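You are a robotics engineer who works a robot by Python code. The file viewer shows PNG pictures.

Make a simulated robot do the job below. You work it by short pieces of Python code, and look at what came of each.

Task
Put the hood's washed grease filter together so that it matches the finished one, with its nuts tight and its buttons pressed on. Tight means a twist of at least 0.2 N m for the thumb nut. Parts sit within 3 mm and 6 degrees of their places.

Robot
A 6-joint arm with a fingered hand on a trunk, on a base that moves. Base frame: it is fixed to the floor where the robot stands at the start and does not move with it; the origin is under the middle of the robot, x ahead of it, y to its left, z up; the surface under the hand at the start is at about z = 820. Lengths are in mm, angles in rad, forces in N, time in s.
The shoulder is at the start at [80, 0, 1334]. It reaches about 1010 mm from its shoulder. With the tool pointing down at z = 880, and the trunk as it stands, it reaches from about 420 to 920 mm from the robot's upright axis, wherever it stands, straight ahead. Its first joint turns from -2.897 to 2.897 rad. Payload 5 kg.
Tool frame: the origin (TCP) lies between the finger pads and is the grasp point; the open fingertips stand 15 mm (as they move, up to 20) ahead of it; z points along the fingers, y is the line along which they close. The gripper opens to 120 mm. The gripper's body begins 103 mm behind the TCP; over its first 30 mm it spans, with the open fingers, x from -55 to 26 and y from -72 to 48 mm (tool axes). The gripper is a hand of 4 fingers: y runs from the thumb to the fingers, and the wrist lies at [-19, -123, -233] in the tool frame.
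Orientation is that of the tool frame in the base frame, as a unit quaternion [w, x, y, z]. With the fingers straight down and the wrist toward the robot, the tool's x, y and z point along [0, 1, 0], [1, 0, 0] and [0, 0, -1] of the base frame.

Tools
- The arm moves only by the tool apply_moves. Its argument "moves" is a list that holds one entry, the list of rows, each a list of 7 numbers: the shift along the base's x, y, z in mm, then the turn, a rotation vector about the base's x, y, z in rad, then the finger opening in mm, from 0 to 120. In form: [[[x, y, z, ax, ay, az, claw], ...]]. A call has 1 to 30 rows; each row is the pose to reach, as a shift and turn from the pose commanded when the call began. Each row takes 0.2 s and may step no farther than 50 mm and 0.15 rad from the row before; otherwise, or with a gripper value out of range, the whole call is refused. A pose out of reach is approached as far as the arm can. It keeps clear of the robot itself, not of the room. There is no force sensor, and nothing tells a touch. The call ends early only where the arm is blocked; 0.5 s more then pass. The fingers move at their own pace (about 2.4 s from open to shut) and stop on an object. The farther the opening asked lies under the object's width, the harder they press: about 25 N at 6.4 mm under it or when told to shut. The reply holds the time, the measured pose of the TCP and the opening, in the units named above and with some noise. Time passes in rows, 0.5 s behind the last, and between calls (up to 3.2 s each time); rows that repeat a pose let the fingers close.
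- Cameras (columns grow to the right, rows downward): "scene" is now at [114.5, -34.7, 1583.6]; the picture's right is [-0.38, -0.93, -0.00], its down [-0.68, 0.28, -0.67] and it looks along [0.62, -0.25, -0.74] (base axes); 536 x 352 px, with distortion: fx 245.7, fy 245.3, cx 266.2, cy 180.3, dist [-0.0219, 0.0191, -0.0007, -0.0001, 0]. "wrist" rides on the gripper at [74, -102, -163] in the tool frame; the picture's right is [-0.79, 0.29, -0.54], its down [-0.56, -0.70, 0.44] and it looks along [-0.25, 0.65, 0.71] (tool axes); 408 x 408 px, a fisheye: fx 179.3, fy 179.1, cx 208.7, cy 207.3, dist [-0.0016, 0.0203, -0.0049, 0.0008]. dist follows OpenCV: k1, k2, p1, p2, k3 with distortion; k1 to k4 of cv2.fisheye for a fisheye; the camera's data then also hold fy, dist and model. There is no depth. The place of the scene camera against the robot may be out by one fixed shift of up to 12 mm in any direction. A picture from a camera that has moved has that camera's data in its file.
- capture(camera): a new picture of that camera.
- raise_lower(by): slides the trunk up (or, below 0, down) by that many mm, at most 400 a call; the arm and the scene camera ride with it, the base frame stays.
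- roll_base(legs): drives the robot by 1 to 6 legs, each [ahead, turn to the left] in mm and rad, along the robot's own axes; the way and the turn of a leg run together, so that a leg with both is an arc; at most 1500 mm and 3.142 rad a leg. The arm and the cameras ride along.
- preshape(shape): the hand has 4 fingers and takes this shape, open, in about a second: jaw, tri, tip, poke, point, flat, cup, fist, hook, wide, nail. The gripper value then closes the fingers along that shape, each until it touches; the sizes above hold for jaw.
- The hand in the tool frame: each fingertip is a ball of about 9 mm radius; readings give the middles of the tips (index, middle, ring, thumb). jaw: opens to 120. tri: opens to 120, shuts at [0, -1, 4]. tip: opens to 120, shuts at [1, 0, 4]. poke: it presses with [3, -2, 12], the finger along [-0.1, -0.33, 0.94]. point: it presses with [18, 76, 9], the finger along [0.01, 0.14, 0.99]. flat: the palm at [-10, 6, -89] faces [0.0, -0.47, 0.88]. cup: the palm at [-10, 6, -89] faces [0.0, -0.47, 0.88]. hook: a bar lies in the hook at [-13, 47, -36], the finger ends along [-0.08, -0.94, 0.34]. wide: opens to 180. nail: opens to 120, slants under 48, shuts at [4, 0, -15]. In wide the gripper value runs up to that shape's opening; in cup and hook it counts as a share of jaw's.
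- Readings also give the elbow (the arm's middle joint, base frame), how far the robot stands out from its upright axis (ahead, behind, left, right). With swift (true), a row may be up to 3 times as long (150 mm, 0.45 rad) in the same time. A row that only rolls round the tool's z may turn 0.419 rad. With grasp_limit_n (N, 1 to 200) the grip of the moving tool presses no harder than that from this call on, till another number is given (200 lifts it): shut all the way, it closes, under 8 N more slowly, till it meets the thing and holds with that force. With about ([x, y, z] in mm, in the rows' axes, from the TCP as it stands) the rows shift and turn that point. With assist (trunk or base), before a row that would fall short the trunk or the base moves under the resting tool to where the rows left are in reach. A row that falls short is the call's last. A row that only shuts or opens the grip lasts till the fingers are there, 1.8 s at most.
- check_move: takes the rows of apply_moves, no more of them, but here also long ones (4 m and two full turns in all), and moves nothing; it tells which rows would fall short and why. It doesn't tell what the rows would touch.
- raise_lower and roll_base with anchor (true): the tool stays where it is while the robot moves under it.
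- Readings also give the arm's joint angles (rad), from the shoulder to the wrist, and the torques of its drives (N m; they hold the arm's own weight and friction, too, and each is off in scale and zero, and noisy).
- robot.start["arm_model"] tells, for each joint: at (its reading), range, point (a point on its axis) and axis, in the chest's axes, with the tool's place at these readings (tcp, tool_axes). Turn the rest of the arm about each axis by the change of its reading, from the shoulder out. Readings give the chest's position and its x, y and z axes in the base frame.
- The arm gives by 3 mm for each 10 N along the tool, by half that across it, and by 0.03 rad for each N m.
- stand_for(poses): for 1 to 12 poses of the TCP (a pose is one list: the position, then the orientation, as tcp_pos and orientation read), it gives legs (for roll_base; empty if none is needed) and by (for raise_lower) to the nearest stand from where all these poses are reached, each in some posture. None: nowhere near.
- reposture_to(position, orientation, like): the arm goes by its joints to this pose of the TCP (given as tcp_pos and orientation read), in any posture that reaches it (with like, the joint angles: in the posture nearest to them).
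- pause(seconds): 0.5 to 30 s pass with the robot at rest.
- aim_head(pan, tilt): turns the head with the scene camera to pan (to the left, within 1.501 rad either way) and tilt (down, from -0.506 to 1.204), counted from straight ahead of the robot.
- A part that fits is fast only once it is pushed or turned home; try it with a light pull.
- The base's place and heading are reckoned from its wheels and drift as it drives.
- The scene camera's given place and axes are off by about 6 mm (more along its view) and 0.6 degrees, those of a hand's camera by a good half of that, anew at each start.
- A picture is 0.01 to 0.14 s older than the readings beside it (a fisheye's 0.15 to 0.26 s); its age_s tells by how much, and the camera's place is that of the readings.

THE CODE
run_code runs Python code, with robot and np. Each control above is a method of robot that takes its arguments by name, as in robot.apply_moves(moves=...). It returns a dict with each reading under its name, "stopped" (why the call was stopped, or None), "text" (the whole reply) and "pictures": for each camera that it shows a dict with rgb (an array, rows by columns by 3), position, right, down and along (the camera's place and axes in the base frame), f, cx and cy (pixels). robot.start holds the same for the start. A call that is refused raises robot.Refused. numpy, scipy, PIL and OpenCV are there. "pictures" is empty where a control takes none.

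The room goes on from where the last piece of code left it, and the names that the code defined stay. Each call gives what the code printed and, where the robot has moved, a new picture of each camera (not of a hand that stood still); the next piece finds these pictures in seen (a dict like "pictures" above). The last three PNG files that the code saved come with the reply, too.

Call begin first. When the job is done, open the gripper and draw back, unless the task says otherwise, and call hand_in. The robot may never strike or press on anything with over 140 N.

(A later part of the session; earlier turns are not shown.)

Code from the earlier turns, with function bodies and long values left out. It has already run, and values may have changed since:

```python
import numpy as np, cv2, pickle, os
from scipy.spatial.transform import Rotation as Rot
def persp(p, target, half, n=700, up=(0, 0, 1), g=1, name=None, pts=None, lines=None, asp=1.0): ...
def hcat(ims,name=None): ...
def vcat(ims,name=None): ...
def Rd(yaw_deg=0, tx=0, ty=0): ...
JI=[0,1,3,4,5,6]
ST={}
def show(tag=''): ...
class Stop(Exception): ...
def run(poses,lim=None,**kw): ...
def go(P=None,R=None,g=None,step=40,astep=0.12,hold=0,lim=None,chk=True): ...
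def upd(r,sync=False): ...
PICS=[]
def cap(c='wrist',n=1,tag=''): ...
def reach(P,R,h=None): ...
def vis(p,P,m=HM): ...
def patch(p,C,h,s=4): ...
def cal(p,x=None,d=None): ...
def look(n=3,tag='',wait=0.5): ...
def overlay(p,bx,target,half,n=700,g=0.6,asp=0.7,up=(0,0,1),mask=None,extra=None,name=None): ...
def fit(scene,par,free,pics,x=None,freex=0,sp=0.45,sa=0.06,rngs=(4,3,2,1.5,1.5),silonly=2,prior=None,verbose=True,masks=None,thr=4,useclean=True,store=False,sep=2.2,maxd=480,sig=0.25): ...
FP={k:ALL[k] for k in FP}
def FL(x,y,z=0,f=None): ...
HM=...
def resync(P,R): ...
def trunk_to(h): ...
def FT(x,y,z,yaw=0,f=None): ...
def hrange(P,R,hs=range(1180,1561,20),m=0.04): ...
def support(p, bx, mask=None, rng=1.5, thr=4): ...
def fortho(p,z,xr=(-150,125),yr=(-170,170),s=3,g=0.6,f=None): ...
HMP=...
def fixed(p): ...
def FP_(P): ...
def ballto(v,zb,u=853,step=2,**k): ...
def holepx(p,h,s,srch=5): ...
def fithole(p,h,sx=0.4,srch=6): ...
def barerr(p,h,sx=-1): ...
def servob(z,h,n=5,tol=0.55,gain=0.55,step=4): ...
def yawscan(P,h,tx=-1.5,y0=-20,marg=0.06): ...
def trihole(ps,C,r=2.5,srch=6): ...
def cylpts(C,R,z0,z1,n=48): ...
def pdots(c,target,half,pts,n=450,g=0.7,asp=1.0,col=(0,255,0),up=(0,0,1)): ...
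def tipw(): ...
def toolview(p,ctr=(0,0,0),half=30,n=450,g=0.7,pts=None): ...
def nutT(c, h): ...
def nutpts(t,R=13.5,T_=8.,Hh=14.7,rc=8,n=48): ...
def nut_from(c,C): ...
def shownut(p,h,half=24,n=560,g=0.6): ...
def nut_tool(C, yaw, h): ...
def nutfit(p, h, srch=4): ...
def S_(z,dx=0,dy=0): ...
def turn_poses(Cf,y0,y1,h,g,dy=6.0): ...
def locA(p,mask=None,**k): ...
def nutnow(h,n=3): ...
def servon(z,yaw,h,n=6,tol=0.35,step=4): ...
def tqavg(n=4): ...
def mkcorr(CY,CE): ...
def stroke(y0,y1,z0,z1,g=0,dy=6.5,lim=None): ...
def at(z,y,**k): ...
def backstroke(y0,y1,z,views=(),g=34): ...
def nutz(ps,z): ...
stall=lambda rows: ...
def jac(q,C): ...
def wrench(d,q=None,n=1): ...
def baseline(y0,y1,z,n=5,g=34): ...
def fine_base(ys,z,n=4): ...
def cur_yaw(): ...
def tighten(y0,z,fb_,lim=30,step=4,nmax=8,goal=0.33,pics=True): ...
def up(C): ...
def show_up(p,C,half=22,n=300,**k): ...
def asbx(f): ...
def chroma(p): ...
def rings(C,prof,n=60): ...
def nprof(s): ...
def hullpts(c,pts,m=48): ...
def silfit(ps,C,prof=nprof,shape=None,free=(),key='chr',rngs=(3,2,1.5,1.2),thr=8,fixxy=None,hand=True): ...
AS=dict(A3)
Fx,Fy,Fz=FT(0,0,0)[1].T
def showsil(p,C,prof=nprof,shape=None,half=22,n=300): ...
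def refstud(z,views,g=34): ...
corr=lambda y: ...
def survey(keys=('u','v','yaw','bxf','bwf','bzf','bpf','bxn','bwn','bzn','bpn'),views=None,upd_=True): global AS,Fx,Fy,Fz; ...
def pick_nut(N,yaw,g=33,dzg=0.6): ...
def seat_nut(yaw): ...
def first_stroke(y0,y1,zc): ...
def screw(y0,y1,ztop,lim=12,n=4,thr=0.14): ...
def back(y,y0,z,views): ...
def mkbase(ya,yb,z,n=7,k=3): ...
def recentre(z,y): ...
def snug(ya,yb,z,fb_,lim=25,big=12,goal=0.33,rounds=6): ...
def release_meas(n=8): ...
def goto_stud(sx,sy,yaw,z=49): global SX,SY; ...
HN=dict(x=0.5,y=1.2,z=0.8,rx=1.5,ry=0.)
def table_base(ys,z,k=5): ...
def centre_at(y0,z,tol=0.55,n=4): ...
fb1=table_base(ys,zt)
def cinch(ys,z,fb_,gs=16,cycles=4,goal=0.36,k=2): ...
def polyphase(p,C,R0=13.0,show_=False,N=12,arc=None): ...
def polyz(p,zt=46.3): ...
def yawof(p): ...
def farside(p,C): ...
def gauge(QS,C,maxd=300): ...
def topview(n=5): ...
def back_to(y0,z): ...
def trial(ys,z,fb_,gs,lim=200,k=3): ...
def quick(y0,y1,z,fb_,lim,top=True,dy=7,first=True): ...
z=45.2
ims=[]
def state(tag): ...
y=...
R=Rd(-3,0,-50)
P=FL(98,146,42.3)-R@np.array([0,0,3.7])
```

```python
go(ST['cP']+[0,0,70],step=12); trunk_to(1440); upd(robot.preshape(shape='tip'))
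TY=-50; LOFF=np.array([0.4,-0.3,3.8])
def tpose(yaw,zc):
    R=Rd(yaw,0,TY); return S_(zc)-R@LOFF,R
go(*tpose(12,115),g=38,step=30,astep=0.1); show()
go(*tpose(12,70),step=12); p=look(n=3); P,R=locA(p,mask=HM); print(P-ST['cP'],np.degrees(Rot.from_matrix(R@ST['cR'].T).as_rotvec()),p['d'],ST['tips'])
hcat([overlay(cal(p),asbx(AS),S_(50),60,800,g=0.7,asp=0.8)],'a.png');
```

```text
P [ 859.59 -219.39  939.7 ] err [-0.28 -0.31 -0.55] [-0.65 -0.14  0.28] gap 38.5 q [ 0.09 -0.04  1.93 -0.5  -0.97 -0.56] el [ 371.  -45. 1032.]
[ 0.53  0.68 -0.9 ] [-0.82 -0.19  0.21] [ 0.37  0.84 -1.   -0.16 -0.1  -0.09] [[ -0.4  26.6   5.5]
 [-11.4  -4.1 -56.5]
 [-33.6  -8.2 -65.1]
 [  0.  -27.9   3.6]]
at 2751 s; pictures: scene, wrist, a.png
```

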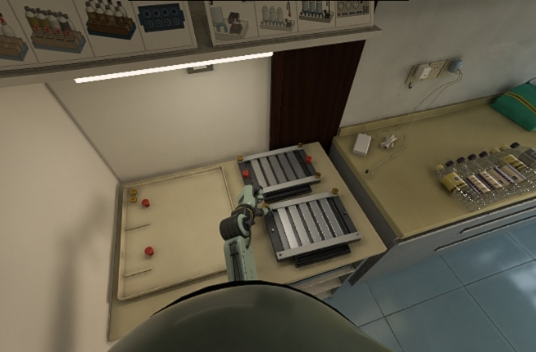

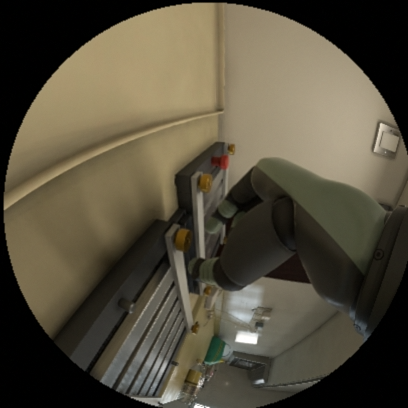

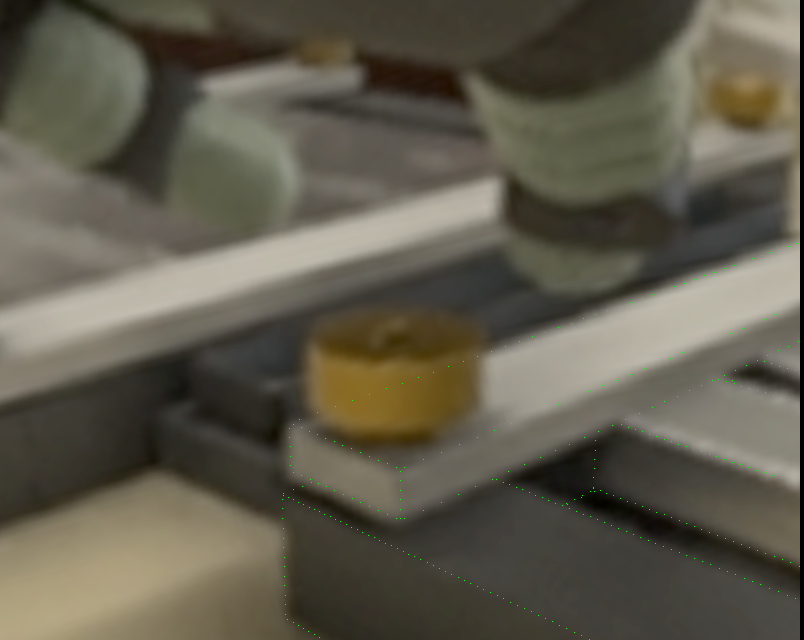

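```python
resync(P,R); go(*tpose(12,52),step=5); p=look(n=3); P,R=locA(p,mask=HM); print(P-ST['cP']); resync(ST['cP']+(P-ST['cP'])*0.6,ST['cR'])
def tturn(y0,y1,zc,g,dy=6):
    n=max(1,int(np.ceil(abs(y1-y0)/dy))); return [(*tpose(y0+(y1-y0)*k/n,zc),g) for k in range(1,n+1)]
ZC=41.5
go(*tpose(18,ZC),step=3); run(tturn(18,12,ZC,38)); p=look(n=4); P,R=locA(p,mask=HM); print(P-ST['cP'],np.degrees(Rot.from_matrix(R@ST['cR'].T).as_rotvec()))
c=cal(p); tips=c['P']+ST['tips'][[0,3]]@c['R'].T
hcat([pdots(c,S_(42),40,np.r_[rings(S_(47),[(12.8,0),(12.8,-11),(8,-14.8)],24),tips],n=900,asp=0.7)],'a.png');
```

```text
[-0.24 -1.07  0.25]
[-0.58  0.03  0.7 ] [ 0.24 -0.09  0.05]
at 2755 s; pictures: scene, wrist, a.png
```

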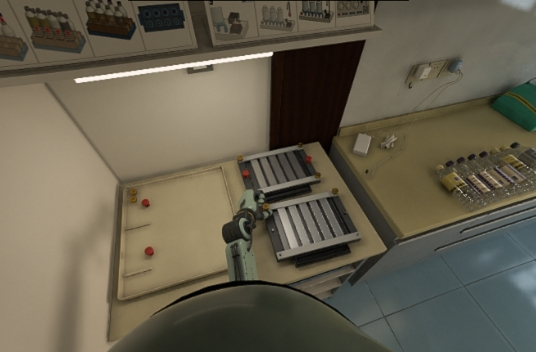

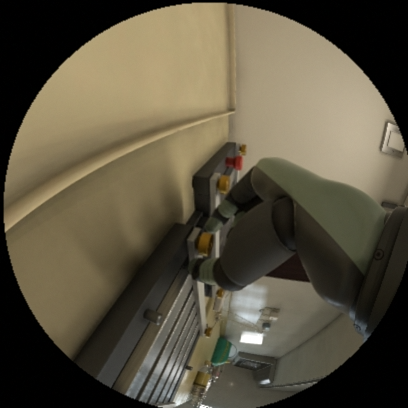

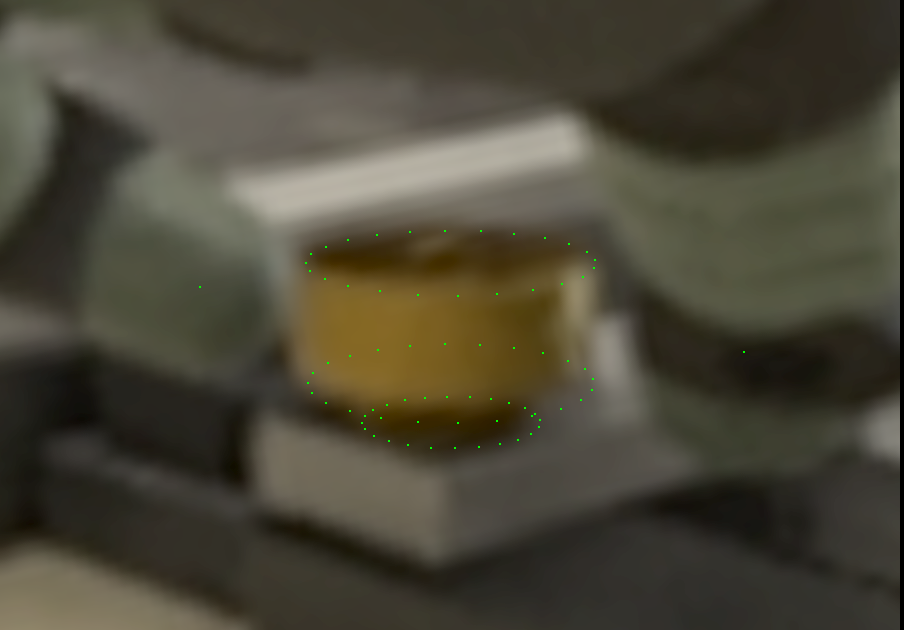

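```python
ZC=42.0
def tbase(ya,yb,n=4,k=4):
    run(tturn(cur_yaw(),ya+6,ZC,38)); y=ya+6; ys=np.linspace(ya,yb,n); V=[]
    for yn in ys: run(tturn(y,yn,ZC,38)); y=yn; V.append(tqavg(k)[JI])
    co=np.polyfit(ys,np.array(V),2); return lambda y:np.polyval(co,y)
def tcentre(ya,n=3,tol=0.6):
    run(tturn(cur_yaw(),ya+5,ZC,38)+tturn(ya+5,ya,ZC,38))
    for i in range(n):
        p=look(n=2); P,R=locA(p,mask=HM); d=P-ST['cP']
        if np.abs(d).max()<tol: break
        resync(ST['cP']+d*0.6,ST['cR']); go(*tpose(ya,ZC),step=2)
    return d
def tstroke(ya,yb,fb_,lim=25,st=4,goal=0.42,k=1):
    d=tcentre(ya); go(g=0,lim=lim,hold=2); y=ya; ims=[]; log=[]
    while True:
        a=(ST['tq'][JI]+k*tqavg(k)[JI])/(k+1); w=wrench(a-fb_(y)); F=w[:3]@FT(0,0,0)[1]
        T_=ST['tips'][[0,3]]
        log.append('%d: %.2f F(%.0f,%.0f,%.0f) tips x %.1f %.1f z %.1f %.1f gap %.0f'%(y,-w[5],*F,T_[0,0],T_[1,0],T_[0,2],T_[1,2],ST['gap']))
        p=cap('wrist',1); p['Rc']=ST['Rc'].copy(); ims.append(persp(cal(p),S_(42),32,300,g=0.7,asp=0.7))
        if y<=yb or -w[5]>goal or np.linalg.norm(F)>8 or ST['gap']<13: break
        run(tturn(y,y-st,ZC,0)); y-=st
    a=(a*(k+1)+2*tqavg(2)[JI])/(k+3); go(g=38,hold=2); b=tqavg(5)[JI]; w=wrench(a-b)
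    print('\n'.join(log)); print('off',d.round(1),'released: twist %.2f'%-w[5],w[:3].round(1),(a-b).round(2),'plain',np.linalg.solve(jac(ST['q'],S_(45)),a-b).round(2))
    vcat([hcat(ims[i:i+5]) for i in range(0,len(ims),5)],'a.png'); return -w[5]
print(jac(ST['q'],S_(45)).round(2))
tb1=tbase(14,-22); M=tstroke(14,-22,tb1)
```

```text
[[-0.18 -0.51  0.   -0.   -0.   -1.  ]
 [ 0.57 -0.06  0.53 -0.11 -0.99  0.  ]
 [ 0.16 -0.02  0.51 -0.11 -0.99  0.  ]
 [ 0.03  0.18 -0.12  0.99 -0.11  0.11]
 [ 0.21  0.06  0.15 -0.16 -0.83  0.54]
 [ 0.01  0.04 -0.03  0.72 -0.47 -0.52]]
14: 0.01 F(0,0,-0) tips x 0.7 -0.2 z 3.8 2.8 gap 22
10: 0.01 F(-0,1,0) tips x 0.7 -1.9 z 3.8 3.0 gap 22
6: 0.03 F(-1,-0,1) tips x 1.9 -1.9 z 3.3 3.0 gap 22
2: 0.11 F(-2,-1,1) tips x 1.9 -0.5 z 3.3 3.2 gap 22
-2: 0.24 F(-2,-0,1) tips x 1.9 -2.4 z 3.3 3.1 gap 21
-6: -0.06 F(-1,-3,-2) tips x 3.5 4.0 z 3.7 3.0 gap 21
-10: 0.16 F(-1,-5,-1) tips x 3.5 2.6 z 3.7 3.0 gap 22
-14: 0.24 F(-2,-5,0) tips x 3.5 2.6 z 3.7 3.0 gap 22
-18: -0.21 F(-7,-11,-4) tips x 3.1 3.6 z 2.7 0.1 gap 16
off [-0.1  0.5  0.4] released: twist -0.06 [ -8.1 -10.9  -1.1] [ 7.05 -5.21 -2.1  -1.69 -2.58 -0.53] plain [ -7.03 -11.09  -1.51  -0.04   0.17  -0.14]
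at 2787 s; pictures: scene, wrist, a.png
```

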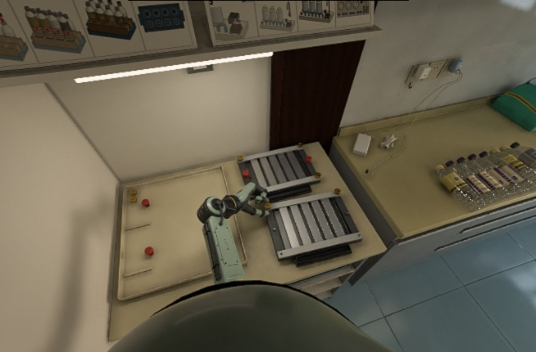

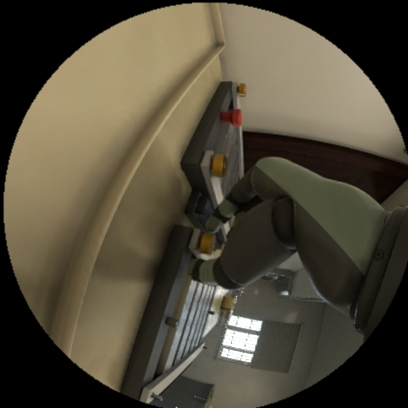

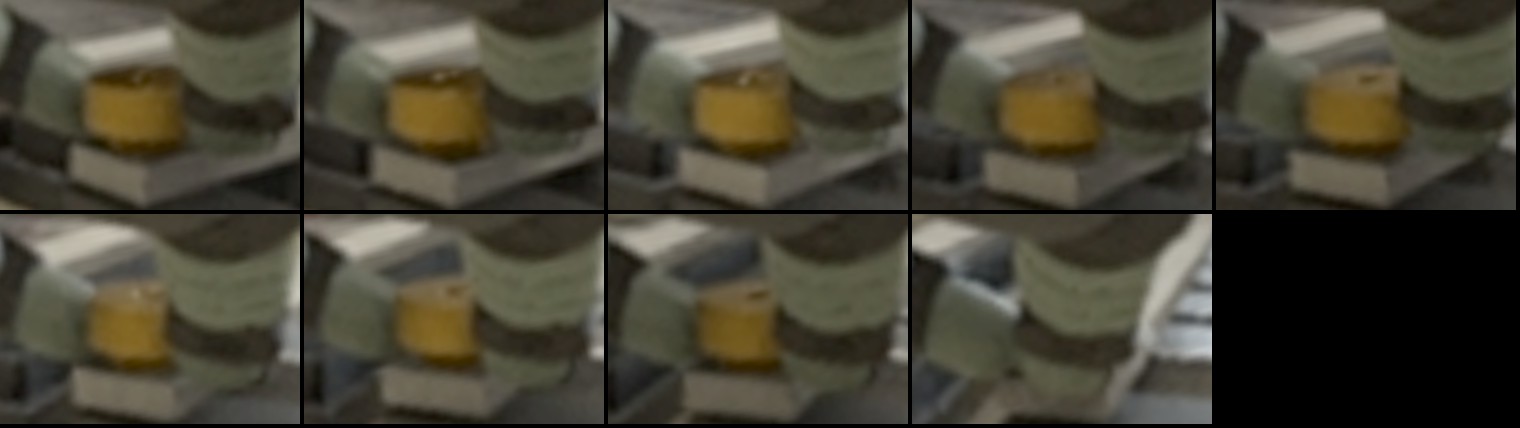

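```python
def phase_views(n=3):
    go(ST['cP']*[1,1,0]+[0,0,max(ST['cP'][2],S_(90)[2])],step=10); Z=[]
    for yw,k in ((12,0.7),(-3,0.8),(-20,0.7)):
        R=Rd(yw,-1.5); go(S_(88)-(R@np.array([74,-102,0.]))*[1,1,0]*k,R,step=35,astep=0.14); p=look(n=n); locA(p,mask=HM)
        X=silfit([p],S_(48),fixxy=(3,0.01))[0]; X[2]=S_(46.8)[2]; ph,am=polyphase(p,X)[:2]; Z.append(am*np.exp(1j*np.radians(ph*12)))
    z=np.mean(Z); print('   phase %.1f (%.2f)'%((np.degrees(np.angle(z))/12)%30,abs(z)),[round(float((np.degrees(np.angle(v))/12)%30),1) for v in Z]); return (np.degrees(np.angle(z))/12)%30
def tapproach(ya):
    go(*tpose(ya+5,95),g=38,step=35,astep=0.14); go(*tpose(ya+5,60),step=12); p=look(n=2); P,R=locA(p,mask=HM); resync(ST['cP']+(P-ST['cP'])*0.8,ST['cR']); go(*tpose(ya+5,ZC),step=4)
def tquick(ya,yb,lim,tag=''):
    d=tcentre(ya); go(g=0,lim=lim,hold=1); g0=ST['gap']; run(tturn(ya,yb,ZC,0,dy=4)); a=ST['tq'][JI].copy(); T_=ST['tips'][[0,3]]; g1=ST['gap']
    p=cap('wrist',1); p['Rc']=ST['Rc'].copy(); go(g=38,hold=2); b=tqavg(2)[JI]; w=wrench(a-b)
    print('lim',lim,'off',d.round(1),'gap',g0,g1,'twist~%.2f'%-w[5],'F',(w[:3]@FT(0,0,0)[1]).round(0),'tips',T_.ravel())
    return persp(cal(p),S_(42),32,300,g=0.7,asp=0.7)
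LOFF=np.array([0.4,-0.3,2.8])
phase_views(); ims=[]
for lim in (25,35,45):
    tapproach(8); ims.append(tquick(8,-10,lim)); phase_views()
hcat(ims,'a.png');
```

```text
phase 27.6 (0.10) [28.3, 28.2, 25.2]
lim 25 off [ 0.4 -4.7 -1.2] gap 19.2 16.6 twist~0.16 F [ -5. -10.   2.] tips [  2.6  14.3   3.5   1.5 -10.1   2.9]
Traceback (most recent call last):
  File "code208", line 17, in <module>
    tapproach(8); ims.append(tquick(8,-10,lim)); phase_views()
                                                 ~~~~~~~~~~~^^
  File "code208", line 5, in phase_views
    X=silfit([p],S_(48),fixxy=(3,0.01))[0]; X[2]=S_(46.8)[2]; ph,am=polyphase(p,X)[:2]; Z.append(am*np.exp(1j*np.radians(ph*12)))
      ~~~~~~^^^^^^^^^^^^^^^^^^^^^^^^^^^
  File "code176", line 32, in silfit
    s=least_squares(f,x,loss='cauchy',f_scale=0.35); x=s.x
  File "code176", line 29, in f
    r=np.concatenate(r)
ValueError: need at least one array to concatenate
at 2814 s; pictures: scene, wrist
```

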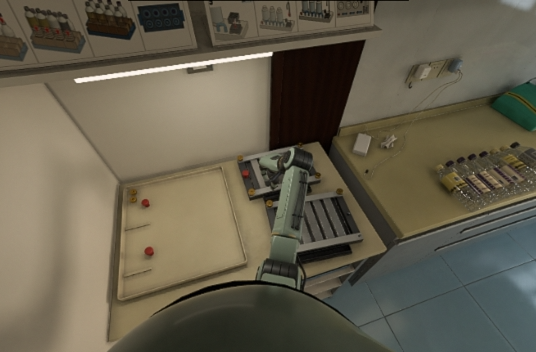

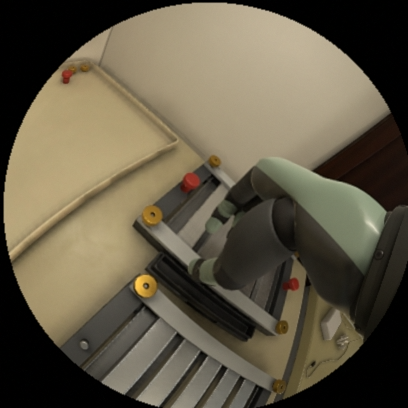

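```python
def sync_read(n=4):
    Ps=[];Rs=[]
    for i in range(n):
        p=look(n=1); c=cal(p); Ps.append(c['P']); Rs.append(c['R'])
    P=np.mean(Ps,0); R=Rot.from_matrix(Rs).mean().as_matrix(); print('cmd error',P-ST['cP'],np.degrees(Rot.from_matrix(R@ST['cR'].T).as_rotvec())); resync(P,R)
sync_read()
go(ST['cP']+[0,0,25],step=10); QS=[]
for P,R in [(FL(70,60,115),Rd(-20)),(FL(100,-150,115),Rd(-10)),(FL(40,-60,115),Rd(-70)),(FL(-50,0,115),Rd(-30))]:
    go(P,R,step=35,astep=0.14); QS.append(look())
hcat([fortho(QS[0],32,(-160,200),(-190,190),2,0.7),fortho(QS[2],32,(-160,200),(-190,190),2,0.7)],'a.png')
for p in QS:
    c=cal(p); o=[]
    for sy in (1,-1):
        C=FL(98,146*sy,47)
        if vis(c,C[None])[0]:
            im,G=patch(c,C,30,2); m=(im[...,0].astype(float)-im[...,2])>70
            o.append(FP_(G[m].mean(0)).round(1) if m.sum()>50 else None)
    print(p['id'],o)
```

```text
cmd error [-1.11 -0.16  1.46] [0.25 0.14 0.33]
775 [array([107.6, 129.2,  47. ])]
776 [None]
777 [None]
778 [array([107.2, 130. ,  47. ])]
at 2827 s; pictures: scene, wrist, a.png
```

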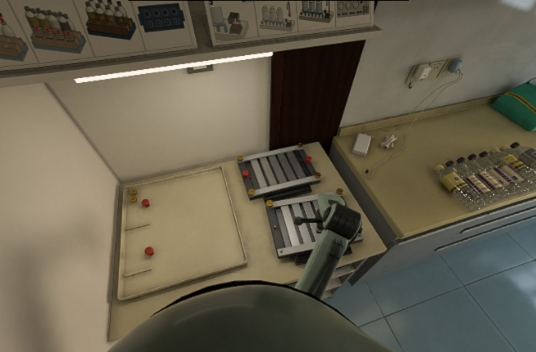

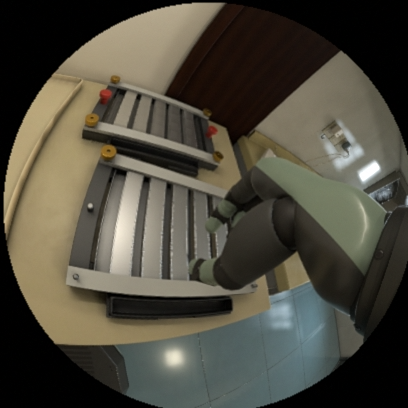

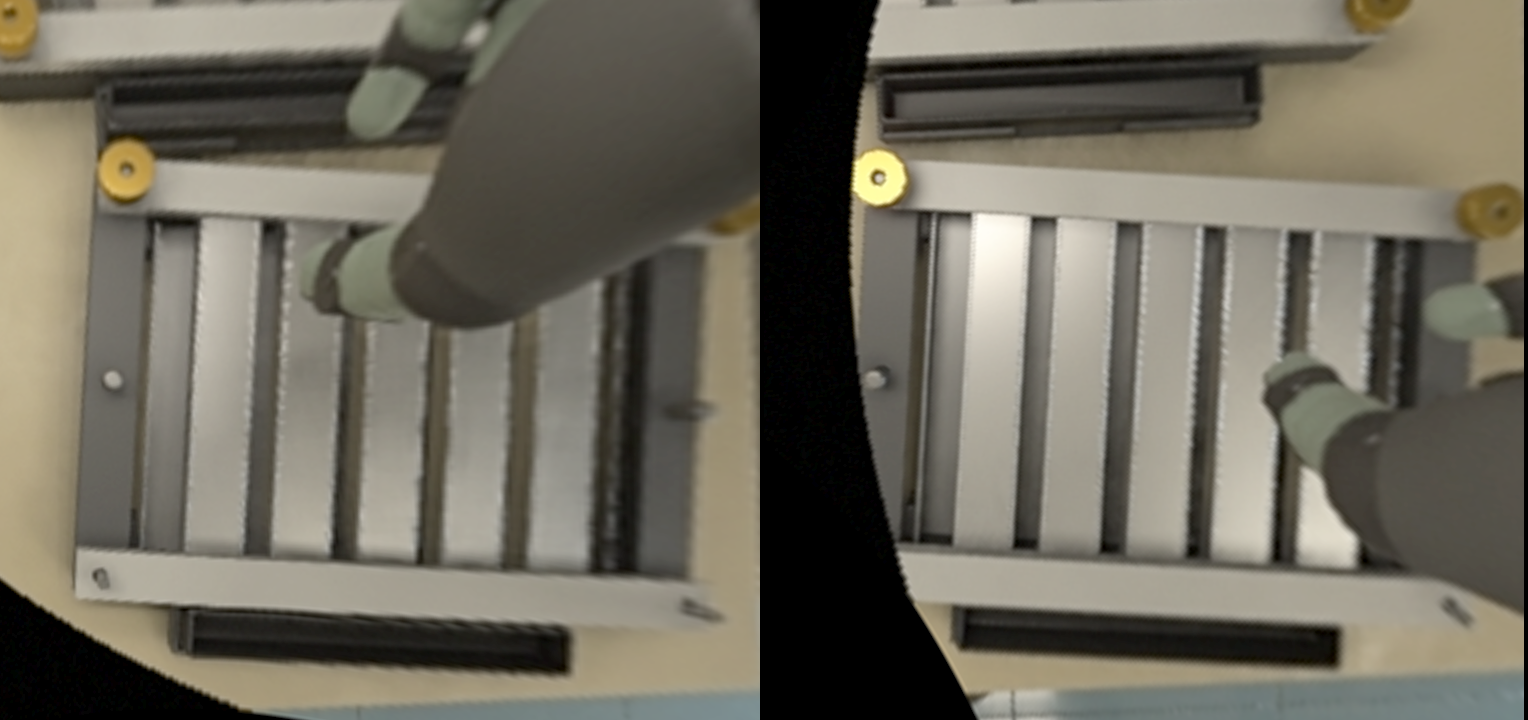

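```python
A0=dict(AS); c0=FL(2,-11.5,0); A0.update(u=c0[0],v=c0[1],yaw=AS['yaw']-3.0)
for p in QS: p.pop('d',None)
A3,_,Dd=fit(asbx,A0,['u','v','yaw'],QS,rngs=(5,4,3,2,1.5,1.2),silonly=0,masks=[HM]*4,thr=5,sep=1.5,store=True,verbose=2)
A3,_,Dd=fit(asbx,A3,['u','v','yaw','bxf','bwf','bzf','bpf','bxn','bwn','bzn','bpn'],QS,rngs=(2,1.5,1.2),silonly=0,masks=[HM]*4,thr=5,sep=1.5,store=True,verbose=1)
def setAS(A3):
    global AS,Fx,Fy,Fz
    AS=dict(A3); FP.update({k:AS[k] for k in ('u','v','yaw')}); Fx,Fy,Fz=FT(0,0,0)[1].T
setAS(A3)
hcat([overlay(cal(QS[3]),asbx(AS),FL(0,40,25),190,1000,g=0.7,asp=0.7)],'a.png');
```

```text
u=757.24(0.24) v=-374.44(0.23) yaw=-5.87(0.04)
775 560 0.13 [ 0.61  0.5  -0.35 -0.   -0.01 -0.05]
776 681 0.13 [ 0.02 -0.23 -0.04 -0.01 -0.04  0.08]
777 620 0.13 [-0.    0.34  0.11 -0.01 -0.03 -0.01]
778 507 0.16 [-0.63 -0.61  0.5  -0.01  0.06 -0.03]
D rms [0.44 0.45 0.31 0.   0.04 0.05] med 0.13445066228635671
u=757.52(0.31) v=-374.48(0.23) yaw=-5.89(0.04) bxf=98.15(0.38) bwf=0.05(0.09) bzf=32.38(0.53) bpf=0.31(0.20) bxn=-97.77(0.21) bwn=0.09(0.09) bzn=32.63(0.42) bpn=0.08(0.18)
775 544 0.12 [ 0.37  0.56  0.08  0.06 -0.02 -0.05]
776 684 0.13 [ 0.17 -0.28  0.04 -0.02 -0.04  0.06]
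777 642 0.11 [ 0.05  0.32  0.48  0.02 -0.01 -0.01]
778 503 0.14 [-0.59 -0.6   0.55 -0.02  0.02 -0.03]
D rms [0.36 0.46 0.23 0.03 0.02 0.04] med 0.12527898006460045
at 2827 s; pictures: a.png
```

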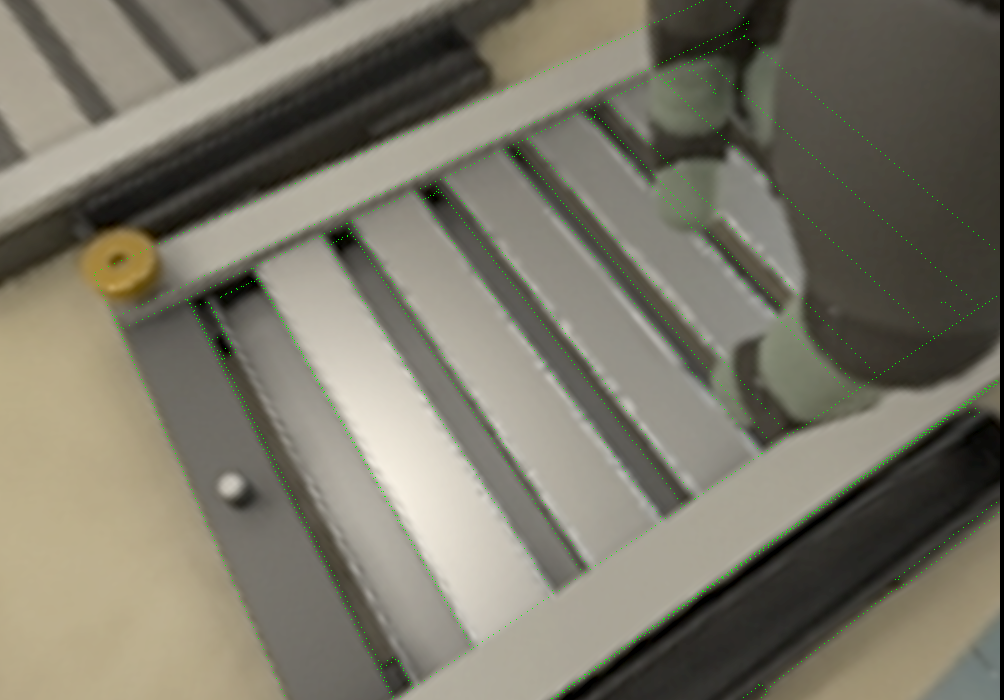

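```python
ids=list(range(762,775)); rows=[]
Fo=dict(FP); Fo.update(u=755.37,v=-362.97,yaw=-2.69); C=FL(98,146,42,Fo)
for i in ids:
    p=PICS[i]; q=dict(p); q.pop('d',None); c=cal(q); print(i,'gap %.0f'%p['gap'],'read-cmd',(c['P']-p['cP']).round(1),'d',None if 'd' not in p else p['d'][:3].round(1),'P-C',(c['P']-C).round(1))
    rows.append(pdots(c,C,40,rings(C+[0,0,5.5],[(12.8,0),(12.8,-10.5)],16),n=300,asp=0.7))
vcat([hcat(rows[i:i+5]) for i in range(0,len(rows),5)],'a.png');
```

```text
762 gap 41 read-cmd [-0.3 -0.8  0.6] d [-1.6  1.9  0.3] P-C [ 80.3 -36.7  46.6]
763 gap 41 read-cmd [ 0.5 -0.3  0.6] d [-1.5  2.8  1.8] P-C [ 78.9 -63.7  46.6]
764 gap 41 read-cmd [-0.1 -0.1  0.7] d [ 1.  -0.3 -7.4] P-C [ 49.3 -73.2  46.7]
765 gap 41 read-cmd [ 0.2 -0.5  0.1] d [ 2.8  1.9 -2.7] P-C [ 0.1  1.4 20.3]
766 gap 41 read-cmd [-2.2 -3.2  2.7] d [ 1.2 -1.  -3.3] P-C [-2.2 -1.3  4.9]
767 gap 41 read-cmd [-1.2  1.   1.2] d [ 1.1  5.6 -0.2] P-C [-1.1  2.9  3.4]
768 gap 41 read-cmd [-1.9 -3.4  1.8] d [ 2.3 -1.3 -3. ] P-C [-1.9 -1.5  3.9]
769 gap 17 read-cmd [1.2 4.9 3.1] d None P-C [1.9 6.7 5.2]
770 gap 37 read-cmd [-1.  -0.3  1.4] d [0.  0.  0.1] P-C [ 79.6 -36.1  47.4]
771 gap 37 read-cmd [-1.1 -0.2  1.4] d None P-C [ 79.5 -36.   47.4]
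772 gap 37 read-cmd [-1.1 -0.2  1.4] d None P-C [ 79.5 -36.   47.4]
773 gap 37 read-cmd [-1.1 -0.1  1.5] d None P-C [ 79.5 -36.   47.5]
774 gap 37 read-cmd [-1.1 -0.1  1.5] d None P-C [ 79.5 -36.   47.5]
at 2827 s; pictures: a.png
```

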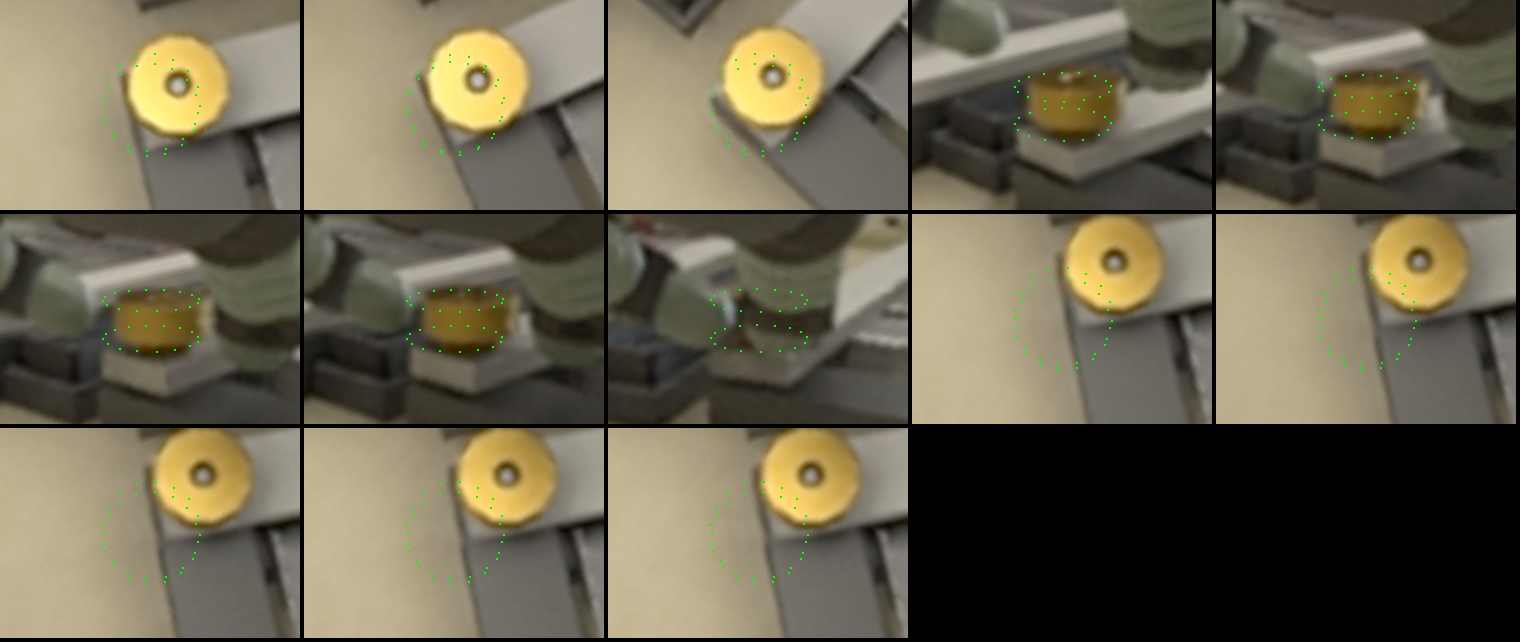

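```python
_locA=locA
def locA(p,mask=None,**k):
    P,R=_locA(p,mask,**k); m=HMP if mask is None else mask
    su=support(p,asbx(AS),m,rng=1.2,thr=5)
    if np.linalg.norm(p['d'][:2])>2.6 or abs(p['d'][2])>3 or abs(p['d'][5])>0.5 or su<0.55:
        print('  doubtful fix',p['id'],p['d'].round(1),'support %.2f'%su); raise Stop('frame moved?')
    return P,R
def refit(p=None,mask=None):
    p=look(n=3) if p is None else p; p.pop('d',None); best_=None
    for du,dv in [(0,0)]+[(a,b) for a in (-5,0,5) for b in (-5,0,5) if a or b]:
        A0=dict(AS); A0['u']+=du; A0['v']+=dv
        A=fit(asbx,A0,['u','v','yaw'],[fixed(p)],rngs=(4,3,2,1.5,1.2),silonly=0,masks=[HM if mask is None else mask],thr=5,sep=1.5,sp=1e-3,sa=1e-4,verbose=False)[0]
        su=support(p,asbx(A),HM if mask is None else mask,rng=0.8,thr=5)
        if best_ is None or su>best_[0]+0.01: best_=(su,A)
        if su>0.72: break
    print('refit: support %.2f'%best_[0],{k:round(float(best_[1][k]-AS[k]),2) for k in ('u','v','yaw')}); setAS(best_[1])
print([round(support(p,asbx(AS),HM,rng=1.2,thr=5),2) for p in QS],[round(support(p,asbx(AS),HM,rng=0.8,thr=5),2) for p in QS])
go(FL(60,100,115),Rd(10),step=35); upd(robot.preshape(shape='tri')); go(g=34,hold=1)
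SX,SY=1,1; ph0=phase_views()
zt=45.6; back_to(22,zt); fb1=table_base([22,12,2,-8,-18],zt,k=4)
```

```text
[np.float64(0.83), np.float64(0.81), np.float64(0.86), np.float64(0.89)] [np.float64(0.74), np.float64(0.79), np.float64(0.8), np.float64(0.83)]
   phase 24.4 (0.09) [24.7, 24.8, 23.4]
baseline rms [0.11 0.03 0.17 0.02 0.01 0.02]
at 2857 s; pictures: scene, wrist
```

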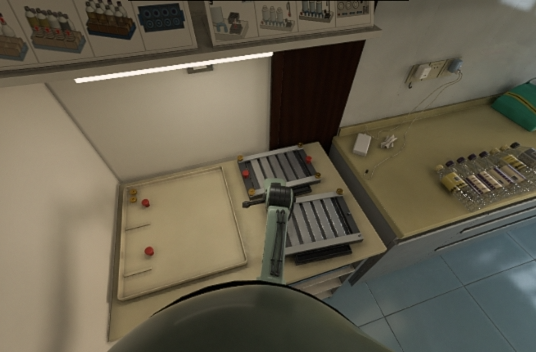

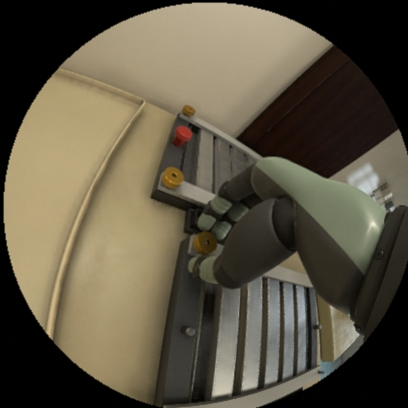

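```python
def fbstroke(ya,yb,z,fb_,gs=0,lim=24,x0=-0.6,st=5,gain=0.22,fmax=6.5,verbose=True):
    HN.update(x=x0,y=1.2); d,p=centre_at(ya,z); go(g=gs,lim=lim,hold=2); y=ya; log=[]; Ms=[]; ims=[]; F=np.zeros(3)
    while y>yb:
        HN['x']=float(np.clip(x0-gain*F[0],x0-1.6,x0+1.6)); stroke(y,y-st,z,z,g=gs); y-=st
        w=wrench(ST['tq'][JI]-fb_(y)); F=ST['R'].T@w[:3]; t=ST['tips']; Ms.append(-w[5])
        log.append('%.2f(%.0f,%.0f|%.0f %.0f %.0f)'%(-w[5],F[0],F[1],t[0,1],t[1,1],t[3,0]))
        if np.linalg.norm(F[:2])>fmax or abs(t[0,1]-t[1,1])>8 or abs(t[3,0])>8: log.append('roll'); break
    a=ST['tq'][JI].copy(); p=cap('wrist',1); p['Rc']=ST['Rc'].copy(); go(g=34,hold=2); b=tqavg(3)[JI]; w=wrench(a-b)
    print('g',gs,'lim',lim,'x0',x0,' '.join(log),'| released %.2f'%-w[5]); HN.update(x=0.5)
    return shownut(p,HN,n=250,half=28),Ms
ims=[]
im,Ms=fbstroke(22,-18,zt,fb1,gs=11,lim=200); ims.append(im); phase_views()
back_to(22,zt); im,Ms=fbstroke(22,-18,zt,fb1,gs=0,lim=24); ims.append(im); phase_views()
hcat(ims,'a.png');
```

```text
g 11 lim 200 x0 -0.6 0.01(-1,1|18 18 -1) 0.04(-2,1|16 18 -2) 0.17(-3,0|16 18 -2) 0.14(-2,0|16 18 -2) 0.39(-2,1|16 18 -2) 0.25(-3,-0|16 18 6) 0.24(-5,-1|15 18 3) 0.18(-7,2|12 16 5) roll | released 0.16
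   phase 23.5 (0.11) [24.4, 23.6, 21.9]
g 0 lim 24 x0 -0.6 0.12(-3,-1|14 18 -0) 0.02(-3,-3|14 18 -1) 0.18(-5,0|14 18 -3) 0.23(-7,-1|13 18 -3) roll | released 0.20
   phase 23.2 (0.09) [22.5, 22.6, 24.8]
at 2896 s; pictures: scene, wrist, a.png
```

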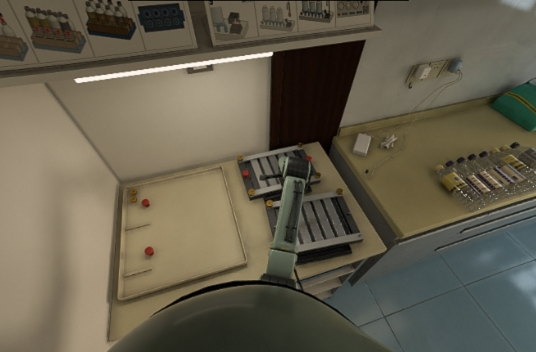

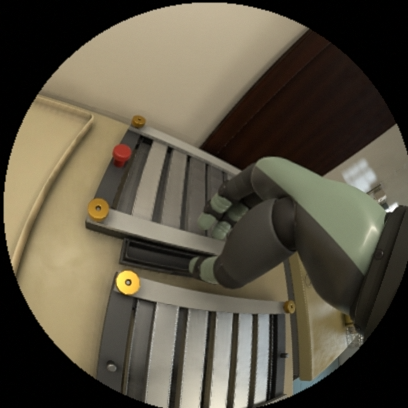

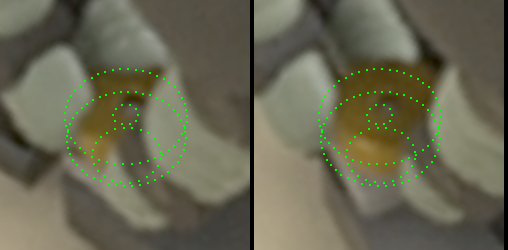

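```python
def phase_views(n=3,yaws=((12,0.7),(-3,0.8),(-20,0.7))):
    go(ST['cP']*[1,1,0]+[0,0,max(ST['cP'][2],S_(90)[2])],step=10); Z=[]
    for yw,k in yaws:
        R=Rd(yw,-1.5); go(S_(88)-(R@np.array([74,-102,0.]))*[1,1,0]*k,R,step=35,astep=0.14); p=look(n=n)
        try: locA(p,mask=HM)
        except Stop: refit(p); _locA(p,mask=HM)
        X=silfit([p],S_(48),fixxy=(3,0.01))[0]; X[2]=S_(46.8)[2]; ph,am=polyphase(p,X)[:2]; Z.append(am*np.exp(1j*np.radians((ph-FP['yaw'])*12)))
    z=np.mean(Z); print('   phase %.1f (%.2f)'%((np.degrees(np.angle(z))/12)%30,abs(z)),[round(float((np.degrees(np.angle(v))/12)%30),1) for v in Z]); return (np.degrees(np.angle(z))/12)%30
go(FL(60,-40,115),Rd(-10),step=35); trunk_to(1370); SX,SY=1,-1
YR=((-15,0.6),(-35,0.7),(-55,0.7))
print(yawscan(S_(47),1370)); ph=phase_views(yaws=YR)
go(*nut_tool(S_(86),-10,HN),step=35); back_to(14,zt); fb2=table_base([14,4,-6,-16,-26],zt,k=4); ims=[]
for i in range(3):
    if i: back_to(14,zt)
    im,Ms=fbstroke(14,-21,zt,fb2,gs=11,lim=200,x0=-0.3); ims.append(im); ph=phase_views(yaws=YR)
hcat(ims,'a.png');
```

```text
[(-140, 2), (30, 2)]
   phase 21.5 (0.07) [23.5, 21.0, 21.3]
baseline rms [0.02 0.1  0.08 0.02 0.01 0.01]
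g 11 lim 200 x0 -0.3 0.04(-2,3|15 16 -1) 0.20(-4,1|14 17 -2) 0.10(-3,3|14 15 -1) 0.14(-2,3|13 15 -2) 0.19(0,1|15 15 -0) 0.26(3,2|15 15 -3) 0.21(3,-1|15 16 -3) | released 0.20
   phase 21.8 (0.07) [16.5, 22.2, 22.7]
g 11 lim 200 x0 -0.3 -0.21(5,0|19 17 -1) -0.03(4,1|14 14 -1) 0.01(3,0|14 13 -2) 0.07(2,2|15 14 -2) 0.17(3,2|14 14 -2) 0.13(4,2|16 14 -2) 0.11(3,-0|16 14 -3) | released 0.01
   phase 21.8 (0.08) [20.3, 23.3, 21.8]
g 11 lim 200 x0 -0.3 0.06(-1,4|13 16 1) 0.06(-2,3|13 16 1) 0.04(-2,2|14 16 1) -0.09(-2,3|14 16 -0) 0.11(-1,3|14 16 0) 0.11(1,3|14 16 -1) 0.03(0,3|13 14 1) | released 0.03
   phase 22.6 (0.10) [23.3, 21.8, 22.4]
at 2993 s; pictures: scene, wrist, a.png
```

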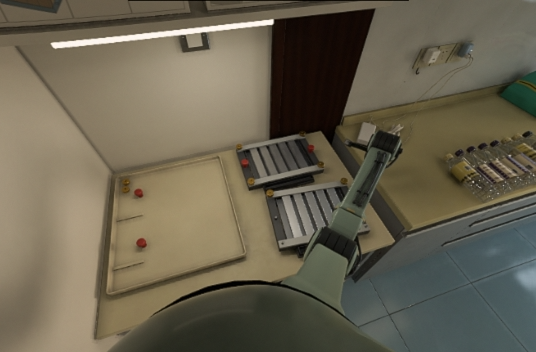

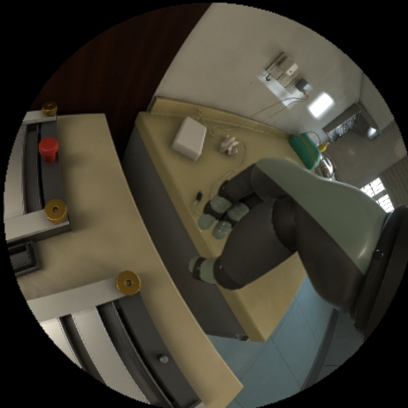

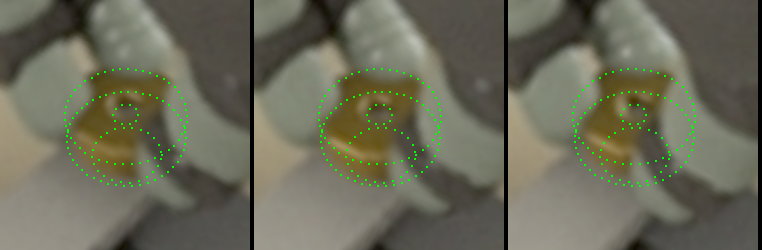

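```python
ims=[]; back_to(14,zt)
for gs,lim,x0 in ((6,200,0.0),(0,20,0.0),(0,28,0.0),(6,200,-0.4)):
    im,Ms=fbstroke(14,-26,zt,fb2,gs=gs,lim=lim,x0=x0); ims.append(im)
ph=phase_views(yaws=YR)
hcat(ims,'a.png');
```

```text
g 6 lim 200 x0 0.0 0.05(-2,4|14 14 0) 0.05(-5,4|12 15 -1) 0.15(-6,4|11 16 -3) roll | released 0.19
g 0 lim 20 x0 0.0 0.11(4,3|13 12 -4) 0.02(6,4|14 10 -4) roll | released 0.04
g 0 lim 28 x0 0.0 -0.02(-1,3|11 14 -0) -0.01(-4,4|11 14 -1) 0.15(-4,4|11 14 -2) 0.28(-4,4|10 14 -3) 0.22(-4,5|10 15 -1) 0.05(2,-8|8 12 15) roll | released 0.04
  doubtful fix 822 [ 3.7  1.3 -0.5  0.1 -0.2  0.6] support 0.95
Traceback (most recent call last):
  File "code215", line 3, in <module>
    im,Ms=fbstroke(14,-26,zt,fb2,gs=gs,lim=lim,x0=x0); ims.append(im)
          ~~~~~~~~^^^^^^^^^^^^^^^^^^^^^^^^^^^^^^^^^^^
  File "code213", line 2, in fbstroke
    HN.update(x=x0,y=1.2); d,p=centre_at(ya,z); go(g=gs,lim=lim,hold=2); y=ya; log=[]; Ms=[]; ims=[]; F=np.zeros(3)
                               ~~~~~~~~~^^^^^^
  File "code195", line 11, in centre_at
    p=look(n=2); P,R=locA(p,mask=HM); d=P-ST['cP']
                     ~~~~^^^^^^^^^^^
  File "code212", line 6, in locA
    print('  doubtful fix',p['id'],p['d'].round(1),'support %.2f'%su); raise Stop('frame moved?')
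                                                                       ^^^^^^^^^^^^^^^^^^^^^^^^^^
Stop: frame moved?
at 3029 s; pictures: scene, wrist
```

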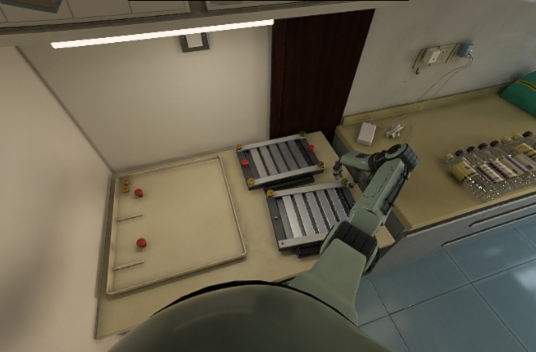

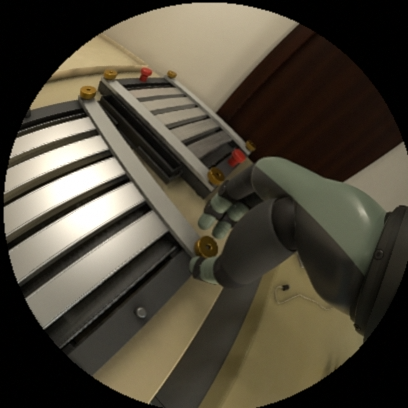

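```python
refit(); HN.update(x=0.3,y=1.2); ims=[]
def state(tag,fb_):
    p=cap('wrist',2); p['Rc']=ST['Rc'].copy(); P,R=_locA(p); w=wrench(ST['tq'][JI]-fb_(cur_yaw()))
    T_=(P+ST['tips'][[0,1,3]]@R.T-S_(0))@FT(0,0,0)[1]
    print(tag,'tcp z %.1f'%FP_(P)[2],'r',np.hypot(T_[:,0],T_[:,1]).round(1),'z',T_[:,2].round(1),'az',np.degrees(np.arctan2(T_[:,1],T_[:,0])).round(),'twist %.2f'%-w[5],(R.T@w[:3]).round(1),ST['gap'])
    ims.append(toolview(p,ctr=(0,0,3),half=30,n=300,g=0.55))
for z in (45.6,43.8):
    d,p=centre_at(8,z); state('open',fb2)
    for lim in (6,12,22): go(g=0,lim=lim,hold=3); state('%dN'%lim,fb2)
    go(g=34,hold=2); go(g=0,lim=22,hold=2); state('22N direct',fb2); go(g=34,hold=2)
vcat([hcat(ims[:5]),hcat(ims[5:])],'a.png');
```

```text
refit: support 0.89 {'u': -2.16, 'v': -0.54, 'yaw': -0.59}
open tcp z 46.2 r [27.1 27.4 28.3] z [43.4 42.1 42.6] az [  38.  -10. -165.] twist 0.04 [-0.1  0.3  0.4] 34.7
6N tcp z 46.0 r [20.5 20.3 20.8] z [42.9 42.1 42.5] az [  45.  -22. -163.] twist 0.00 [ 0.5  1.2 -0.1] 20.8
12N tcp z 45.9 r [19.7 20.3 20.9] z [41.8 42.1 42.4] az [  46.  -22. -163.] twist 0.02 [ 0.3  1.2 -0.8] 21.6
22N tcp z 45.8 r [17.4 17.8 19.1] z [41.8 42.2 42.5] az [  56.  -29. -167.] twist -0.00 [-1.2  2.6 -0.7] 17.4
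22N direct tcp z 46.1 r [17.8 18.3 17.5] z [42.5 42.6 42.5] az [  52.  -27. -167.] twist 0.07 [-0.1  2.2  1.2] 15.7
open tcp z 44.2 r [27.9 26.5 28.6] z [41.  40.8 40.4] az [  40.   -9. -165.] twist -0.07 [-0.3  0.2  0.2] 36.5
6N tcp z 46.3 r [17.9 18.9 18.8] z [43.5 43.6 42.8] az [  56.  -25. -166.] twist -0.03 [-0.5  0.9  2.3] 17.7
12N tcp z 46.3 r [16.  16.6 17.3] z [41.5 42.  42.7] az [  66.  -28. -172.] twist 0.16 [-2.1  1.9  5.9] 11.0
22N tcp z 46.4 r [15.1 16.3 16.6] z [42.8 42.1 43.1] az [ 67. -26. 176.] twist 0.00 [-3.4  2.1  3.1] 9.0
22N direct tcp z 44.7 r [21.9 21.7 21.7] z [40.6 40.5 40.6] az [  51.  -18. -165.] twist -0.01 [-2.2 -0.4  2.6] 19.5
at 3054 s; pictures: scene, wrist, a.png
```

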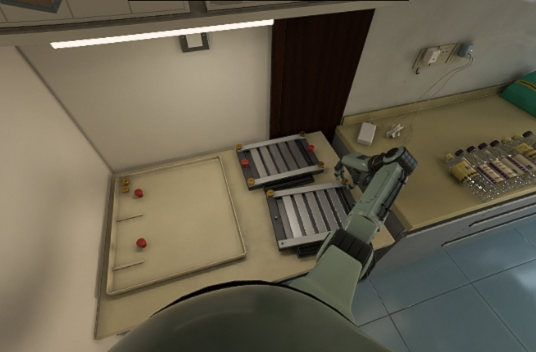

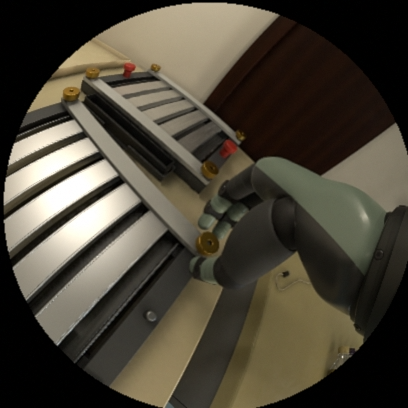

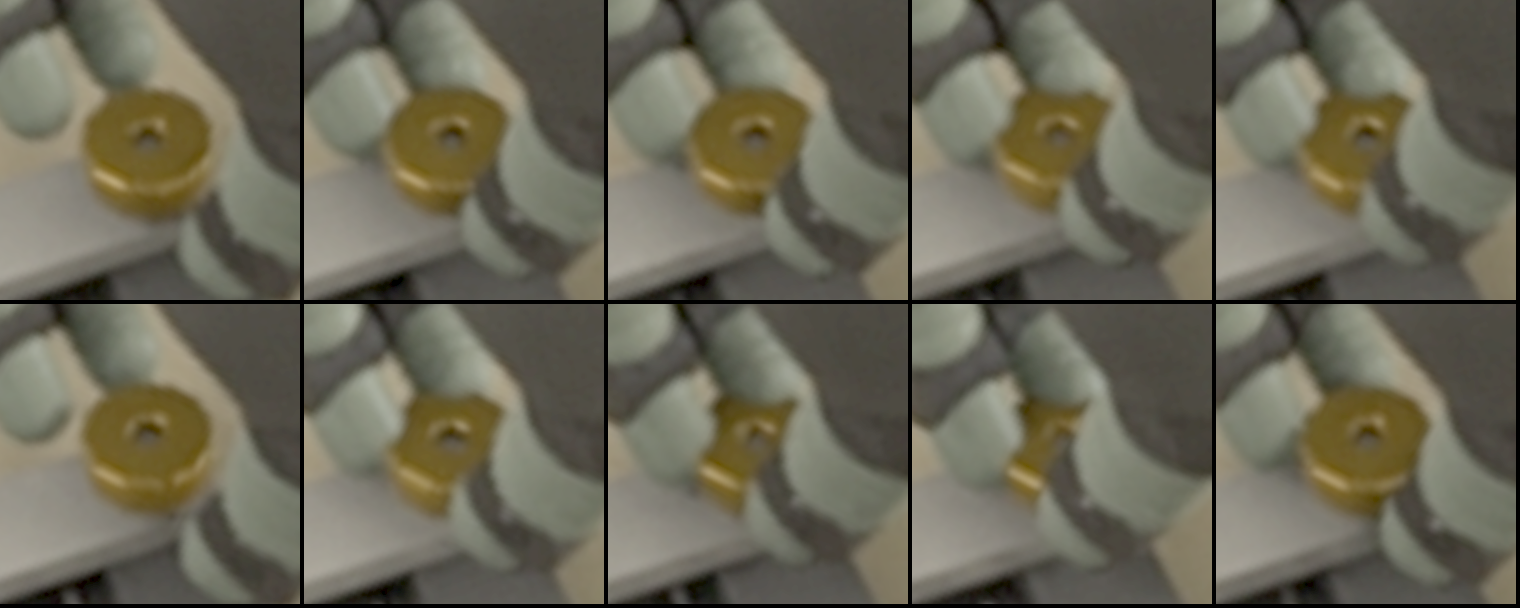

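```python
ims=[]
for z in (46.5,45,43.5,42,40.5):
    d,p=centre_at(-14,z)
    go(g=0,lim=22,hold=2); state('z%.1f 22N'%z,fb2); upd(robot.pause(seconds=2)); state('   later',fb2); go(g=34,hold=2)
at(45.6,-14,step=2)
vcat([hcat(ims[0::2]),hcat(ims[1::2])],'a.png');
```

```text
z46.5 22N tcp z 47.6 r [19.4 19.9 20.6] z [44.2 42.9 43.4] az [ 26. -48. 175.] twist 0.13 [1.  0.4 0.2] 18.9
   later tcp z 47.4 r [18.1 19.4 20.9] z [44.  44.5 43.2] az [ 25. -50. 175.] twist 0.10 [1.2 1.  0.4] 18.3
z45.0 22N tcp z 45.8 r [18.  18.7 19.7] z [41.7 42.3 42.9] az [ 22. -47. 176.] twist 0.01 [ 0.3  0.8 -1.4] 19.2
   later tcp z 46.2 r [17.8 17.9 18.4] z [42.6 42.3 42.7] az [ 27. -50. 176.] twist 0.07 [ 1.1  0.5 -0.7] 16.6
z43.5 22N tcp z 46.1 r [16.7 18.2 19.7] z [42.5 43.1 43.5] az [ 32. -53. 171.] twist 0.04 [0.9 0.3 2.4] 18.1
   later tcp z 45.7 r [16.8 18.6 19.5] z [42.1 42.9 43.1] az [ 32. -51. 171.] twist -0.04 [2.5 1.2 3.3] 18.8
z42.0 22N tcp z 43.7 r [18.1 20.9 22.2] z [39.7 40.3 38.4] az [ 27. -47. 168.] twist 0.09 [-1.   0.2  2.4] 18.7
   later tcp z 44.0 r [18.2 21.1 22.7] z [39.8 40.5 39.4] az [ 26. -47. 164.] twist -0.02 [ 0.6 -0.3  2.9] 18.1
z40.5 22N tcp z 43.2 r [18.9 20.  23. ] z [38.6 40.5 37.6] az [ 28. -42. 170.] twist 0.14 [-1.6  0.6  3.2] 20.1
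   later tcp z 44.1 r [18.5 21.1 22.7] z [39.6 39.7 39.2] az [ 30. -44. 169.] twist 0.02 [ 1.6 -0.1  4.3] 17.8
at 3092 s; pictures: scene, wrist, a.png
```

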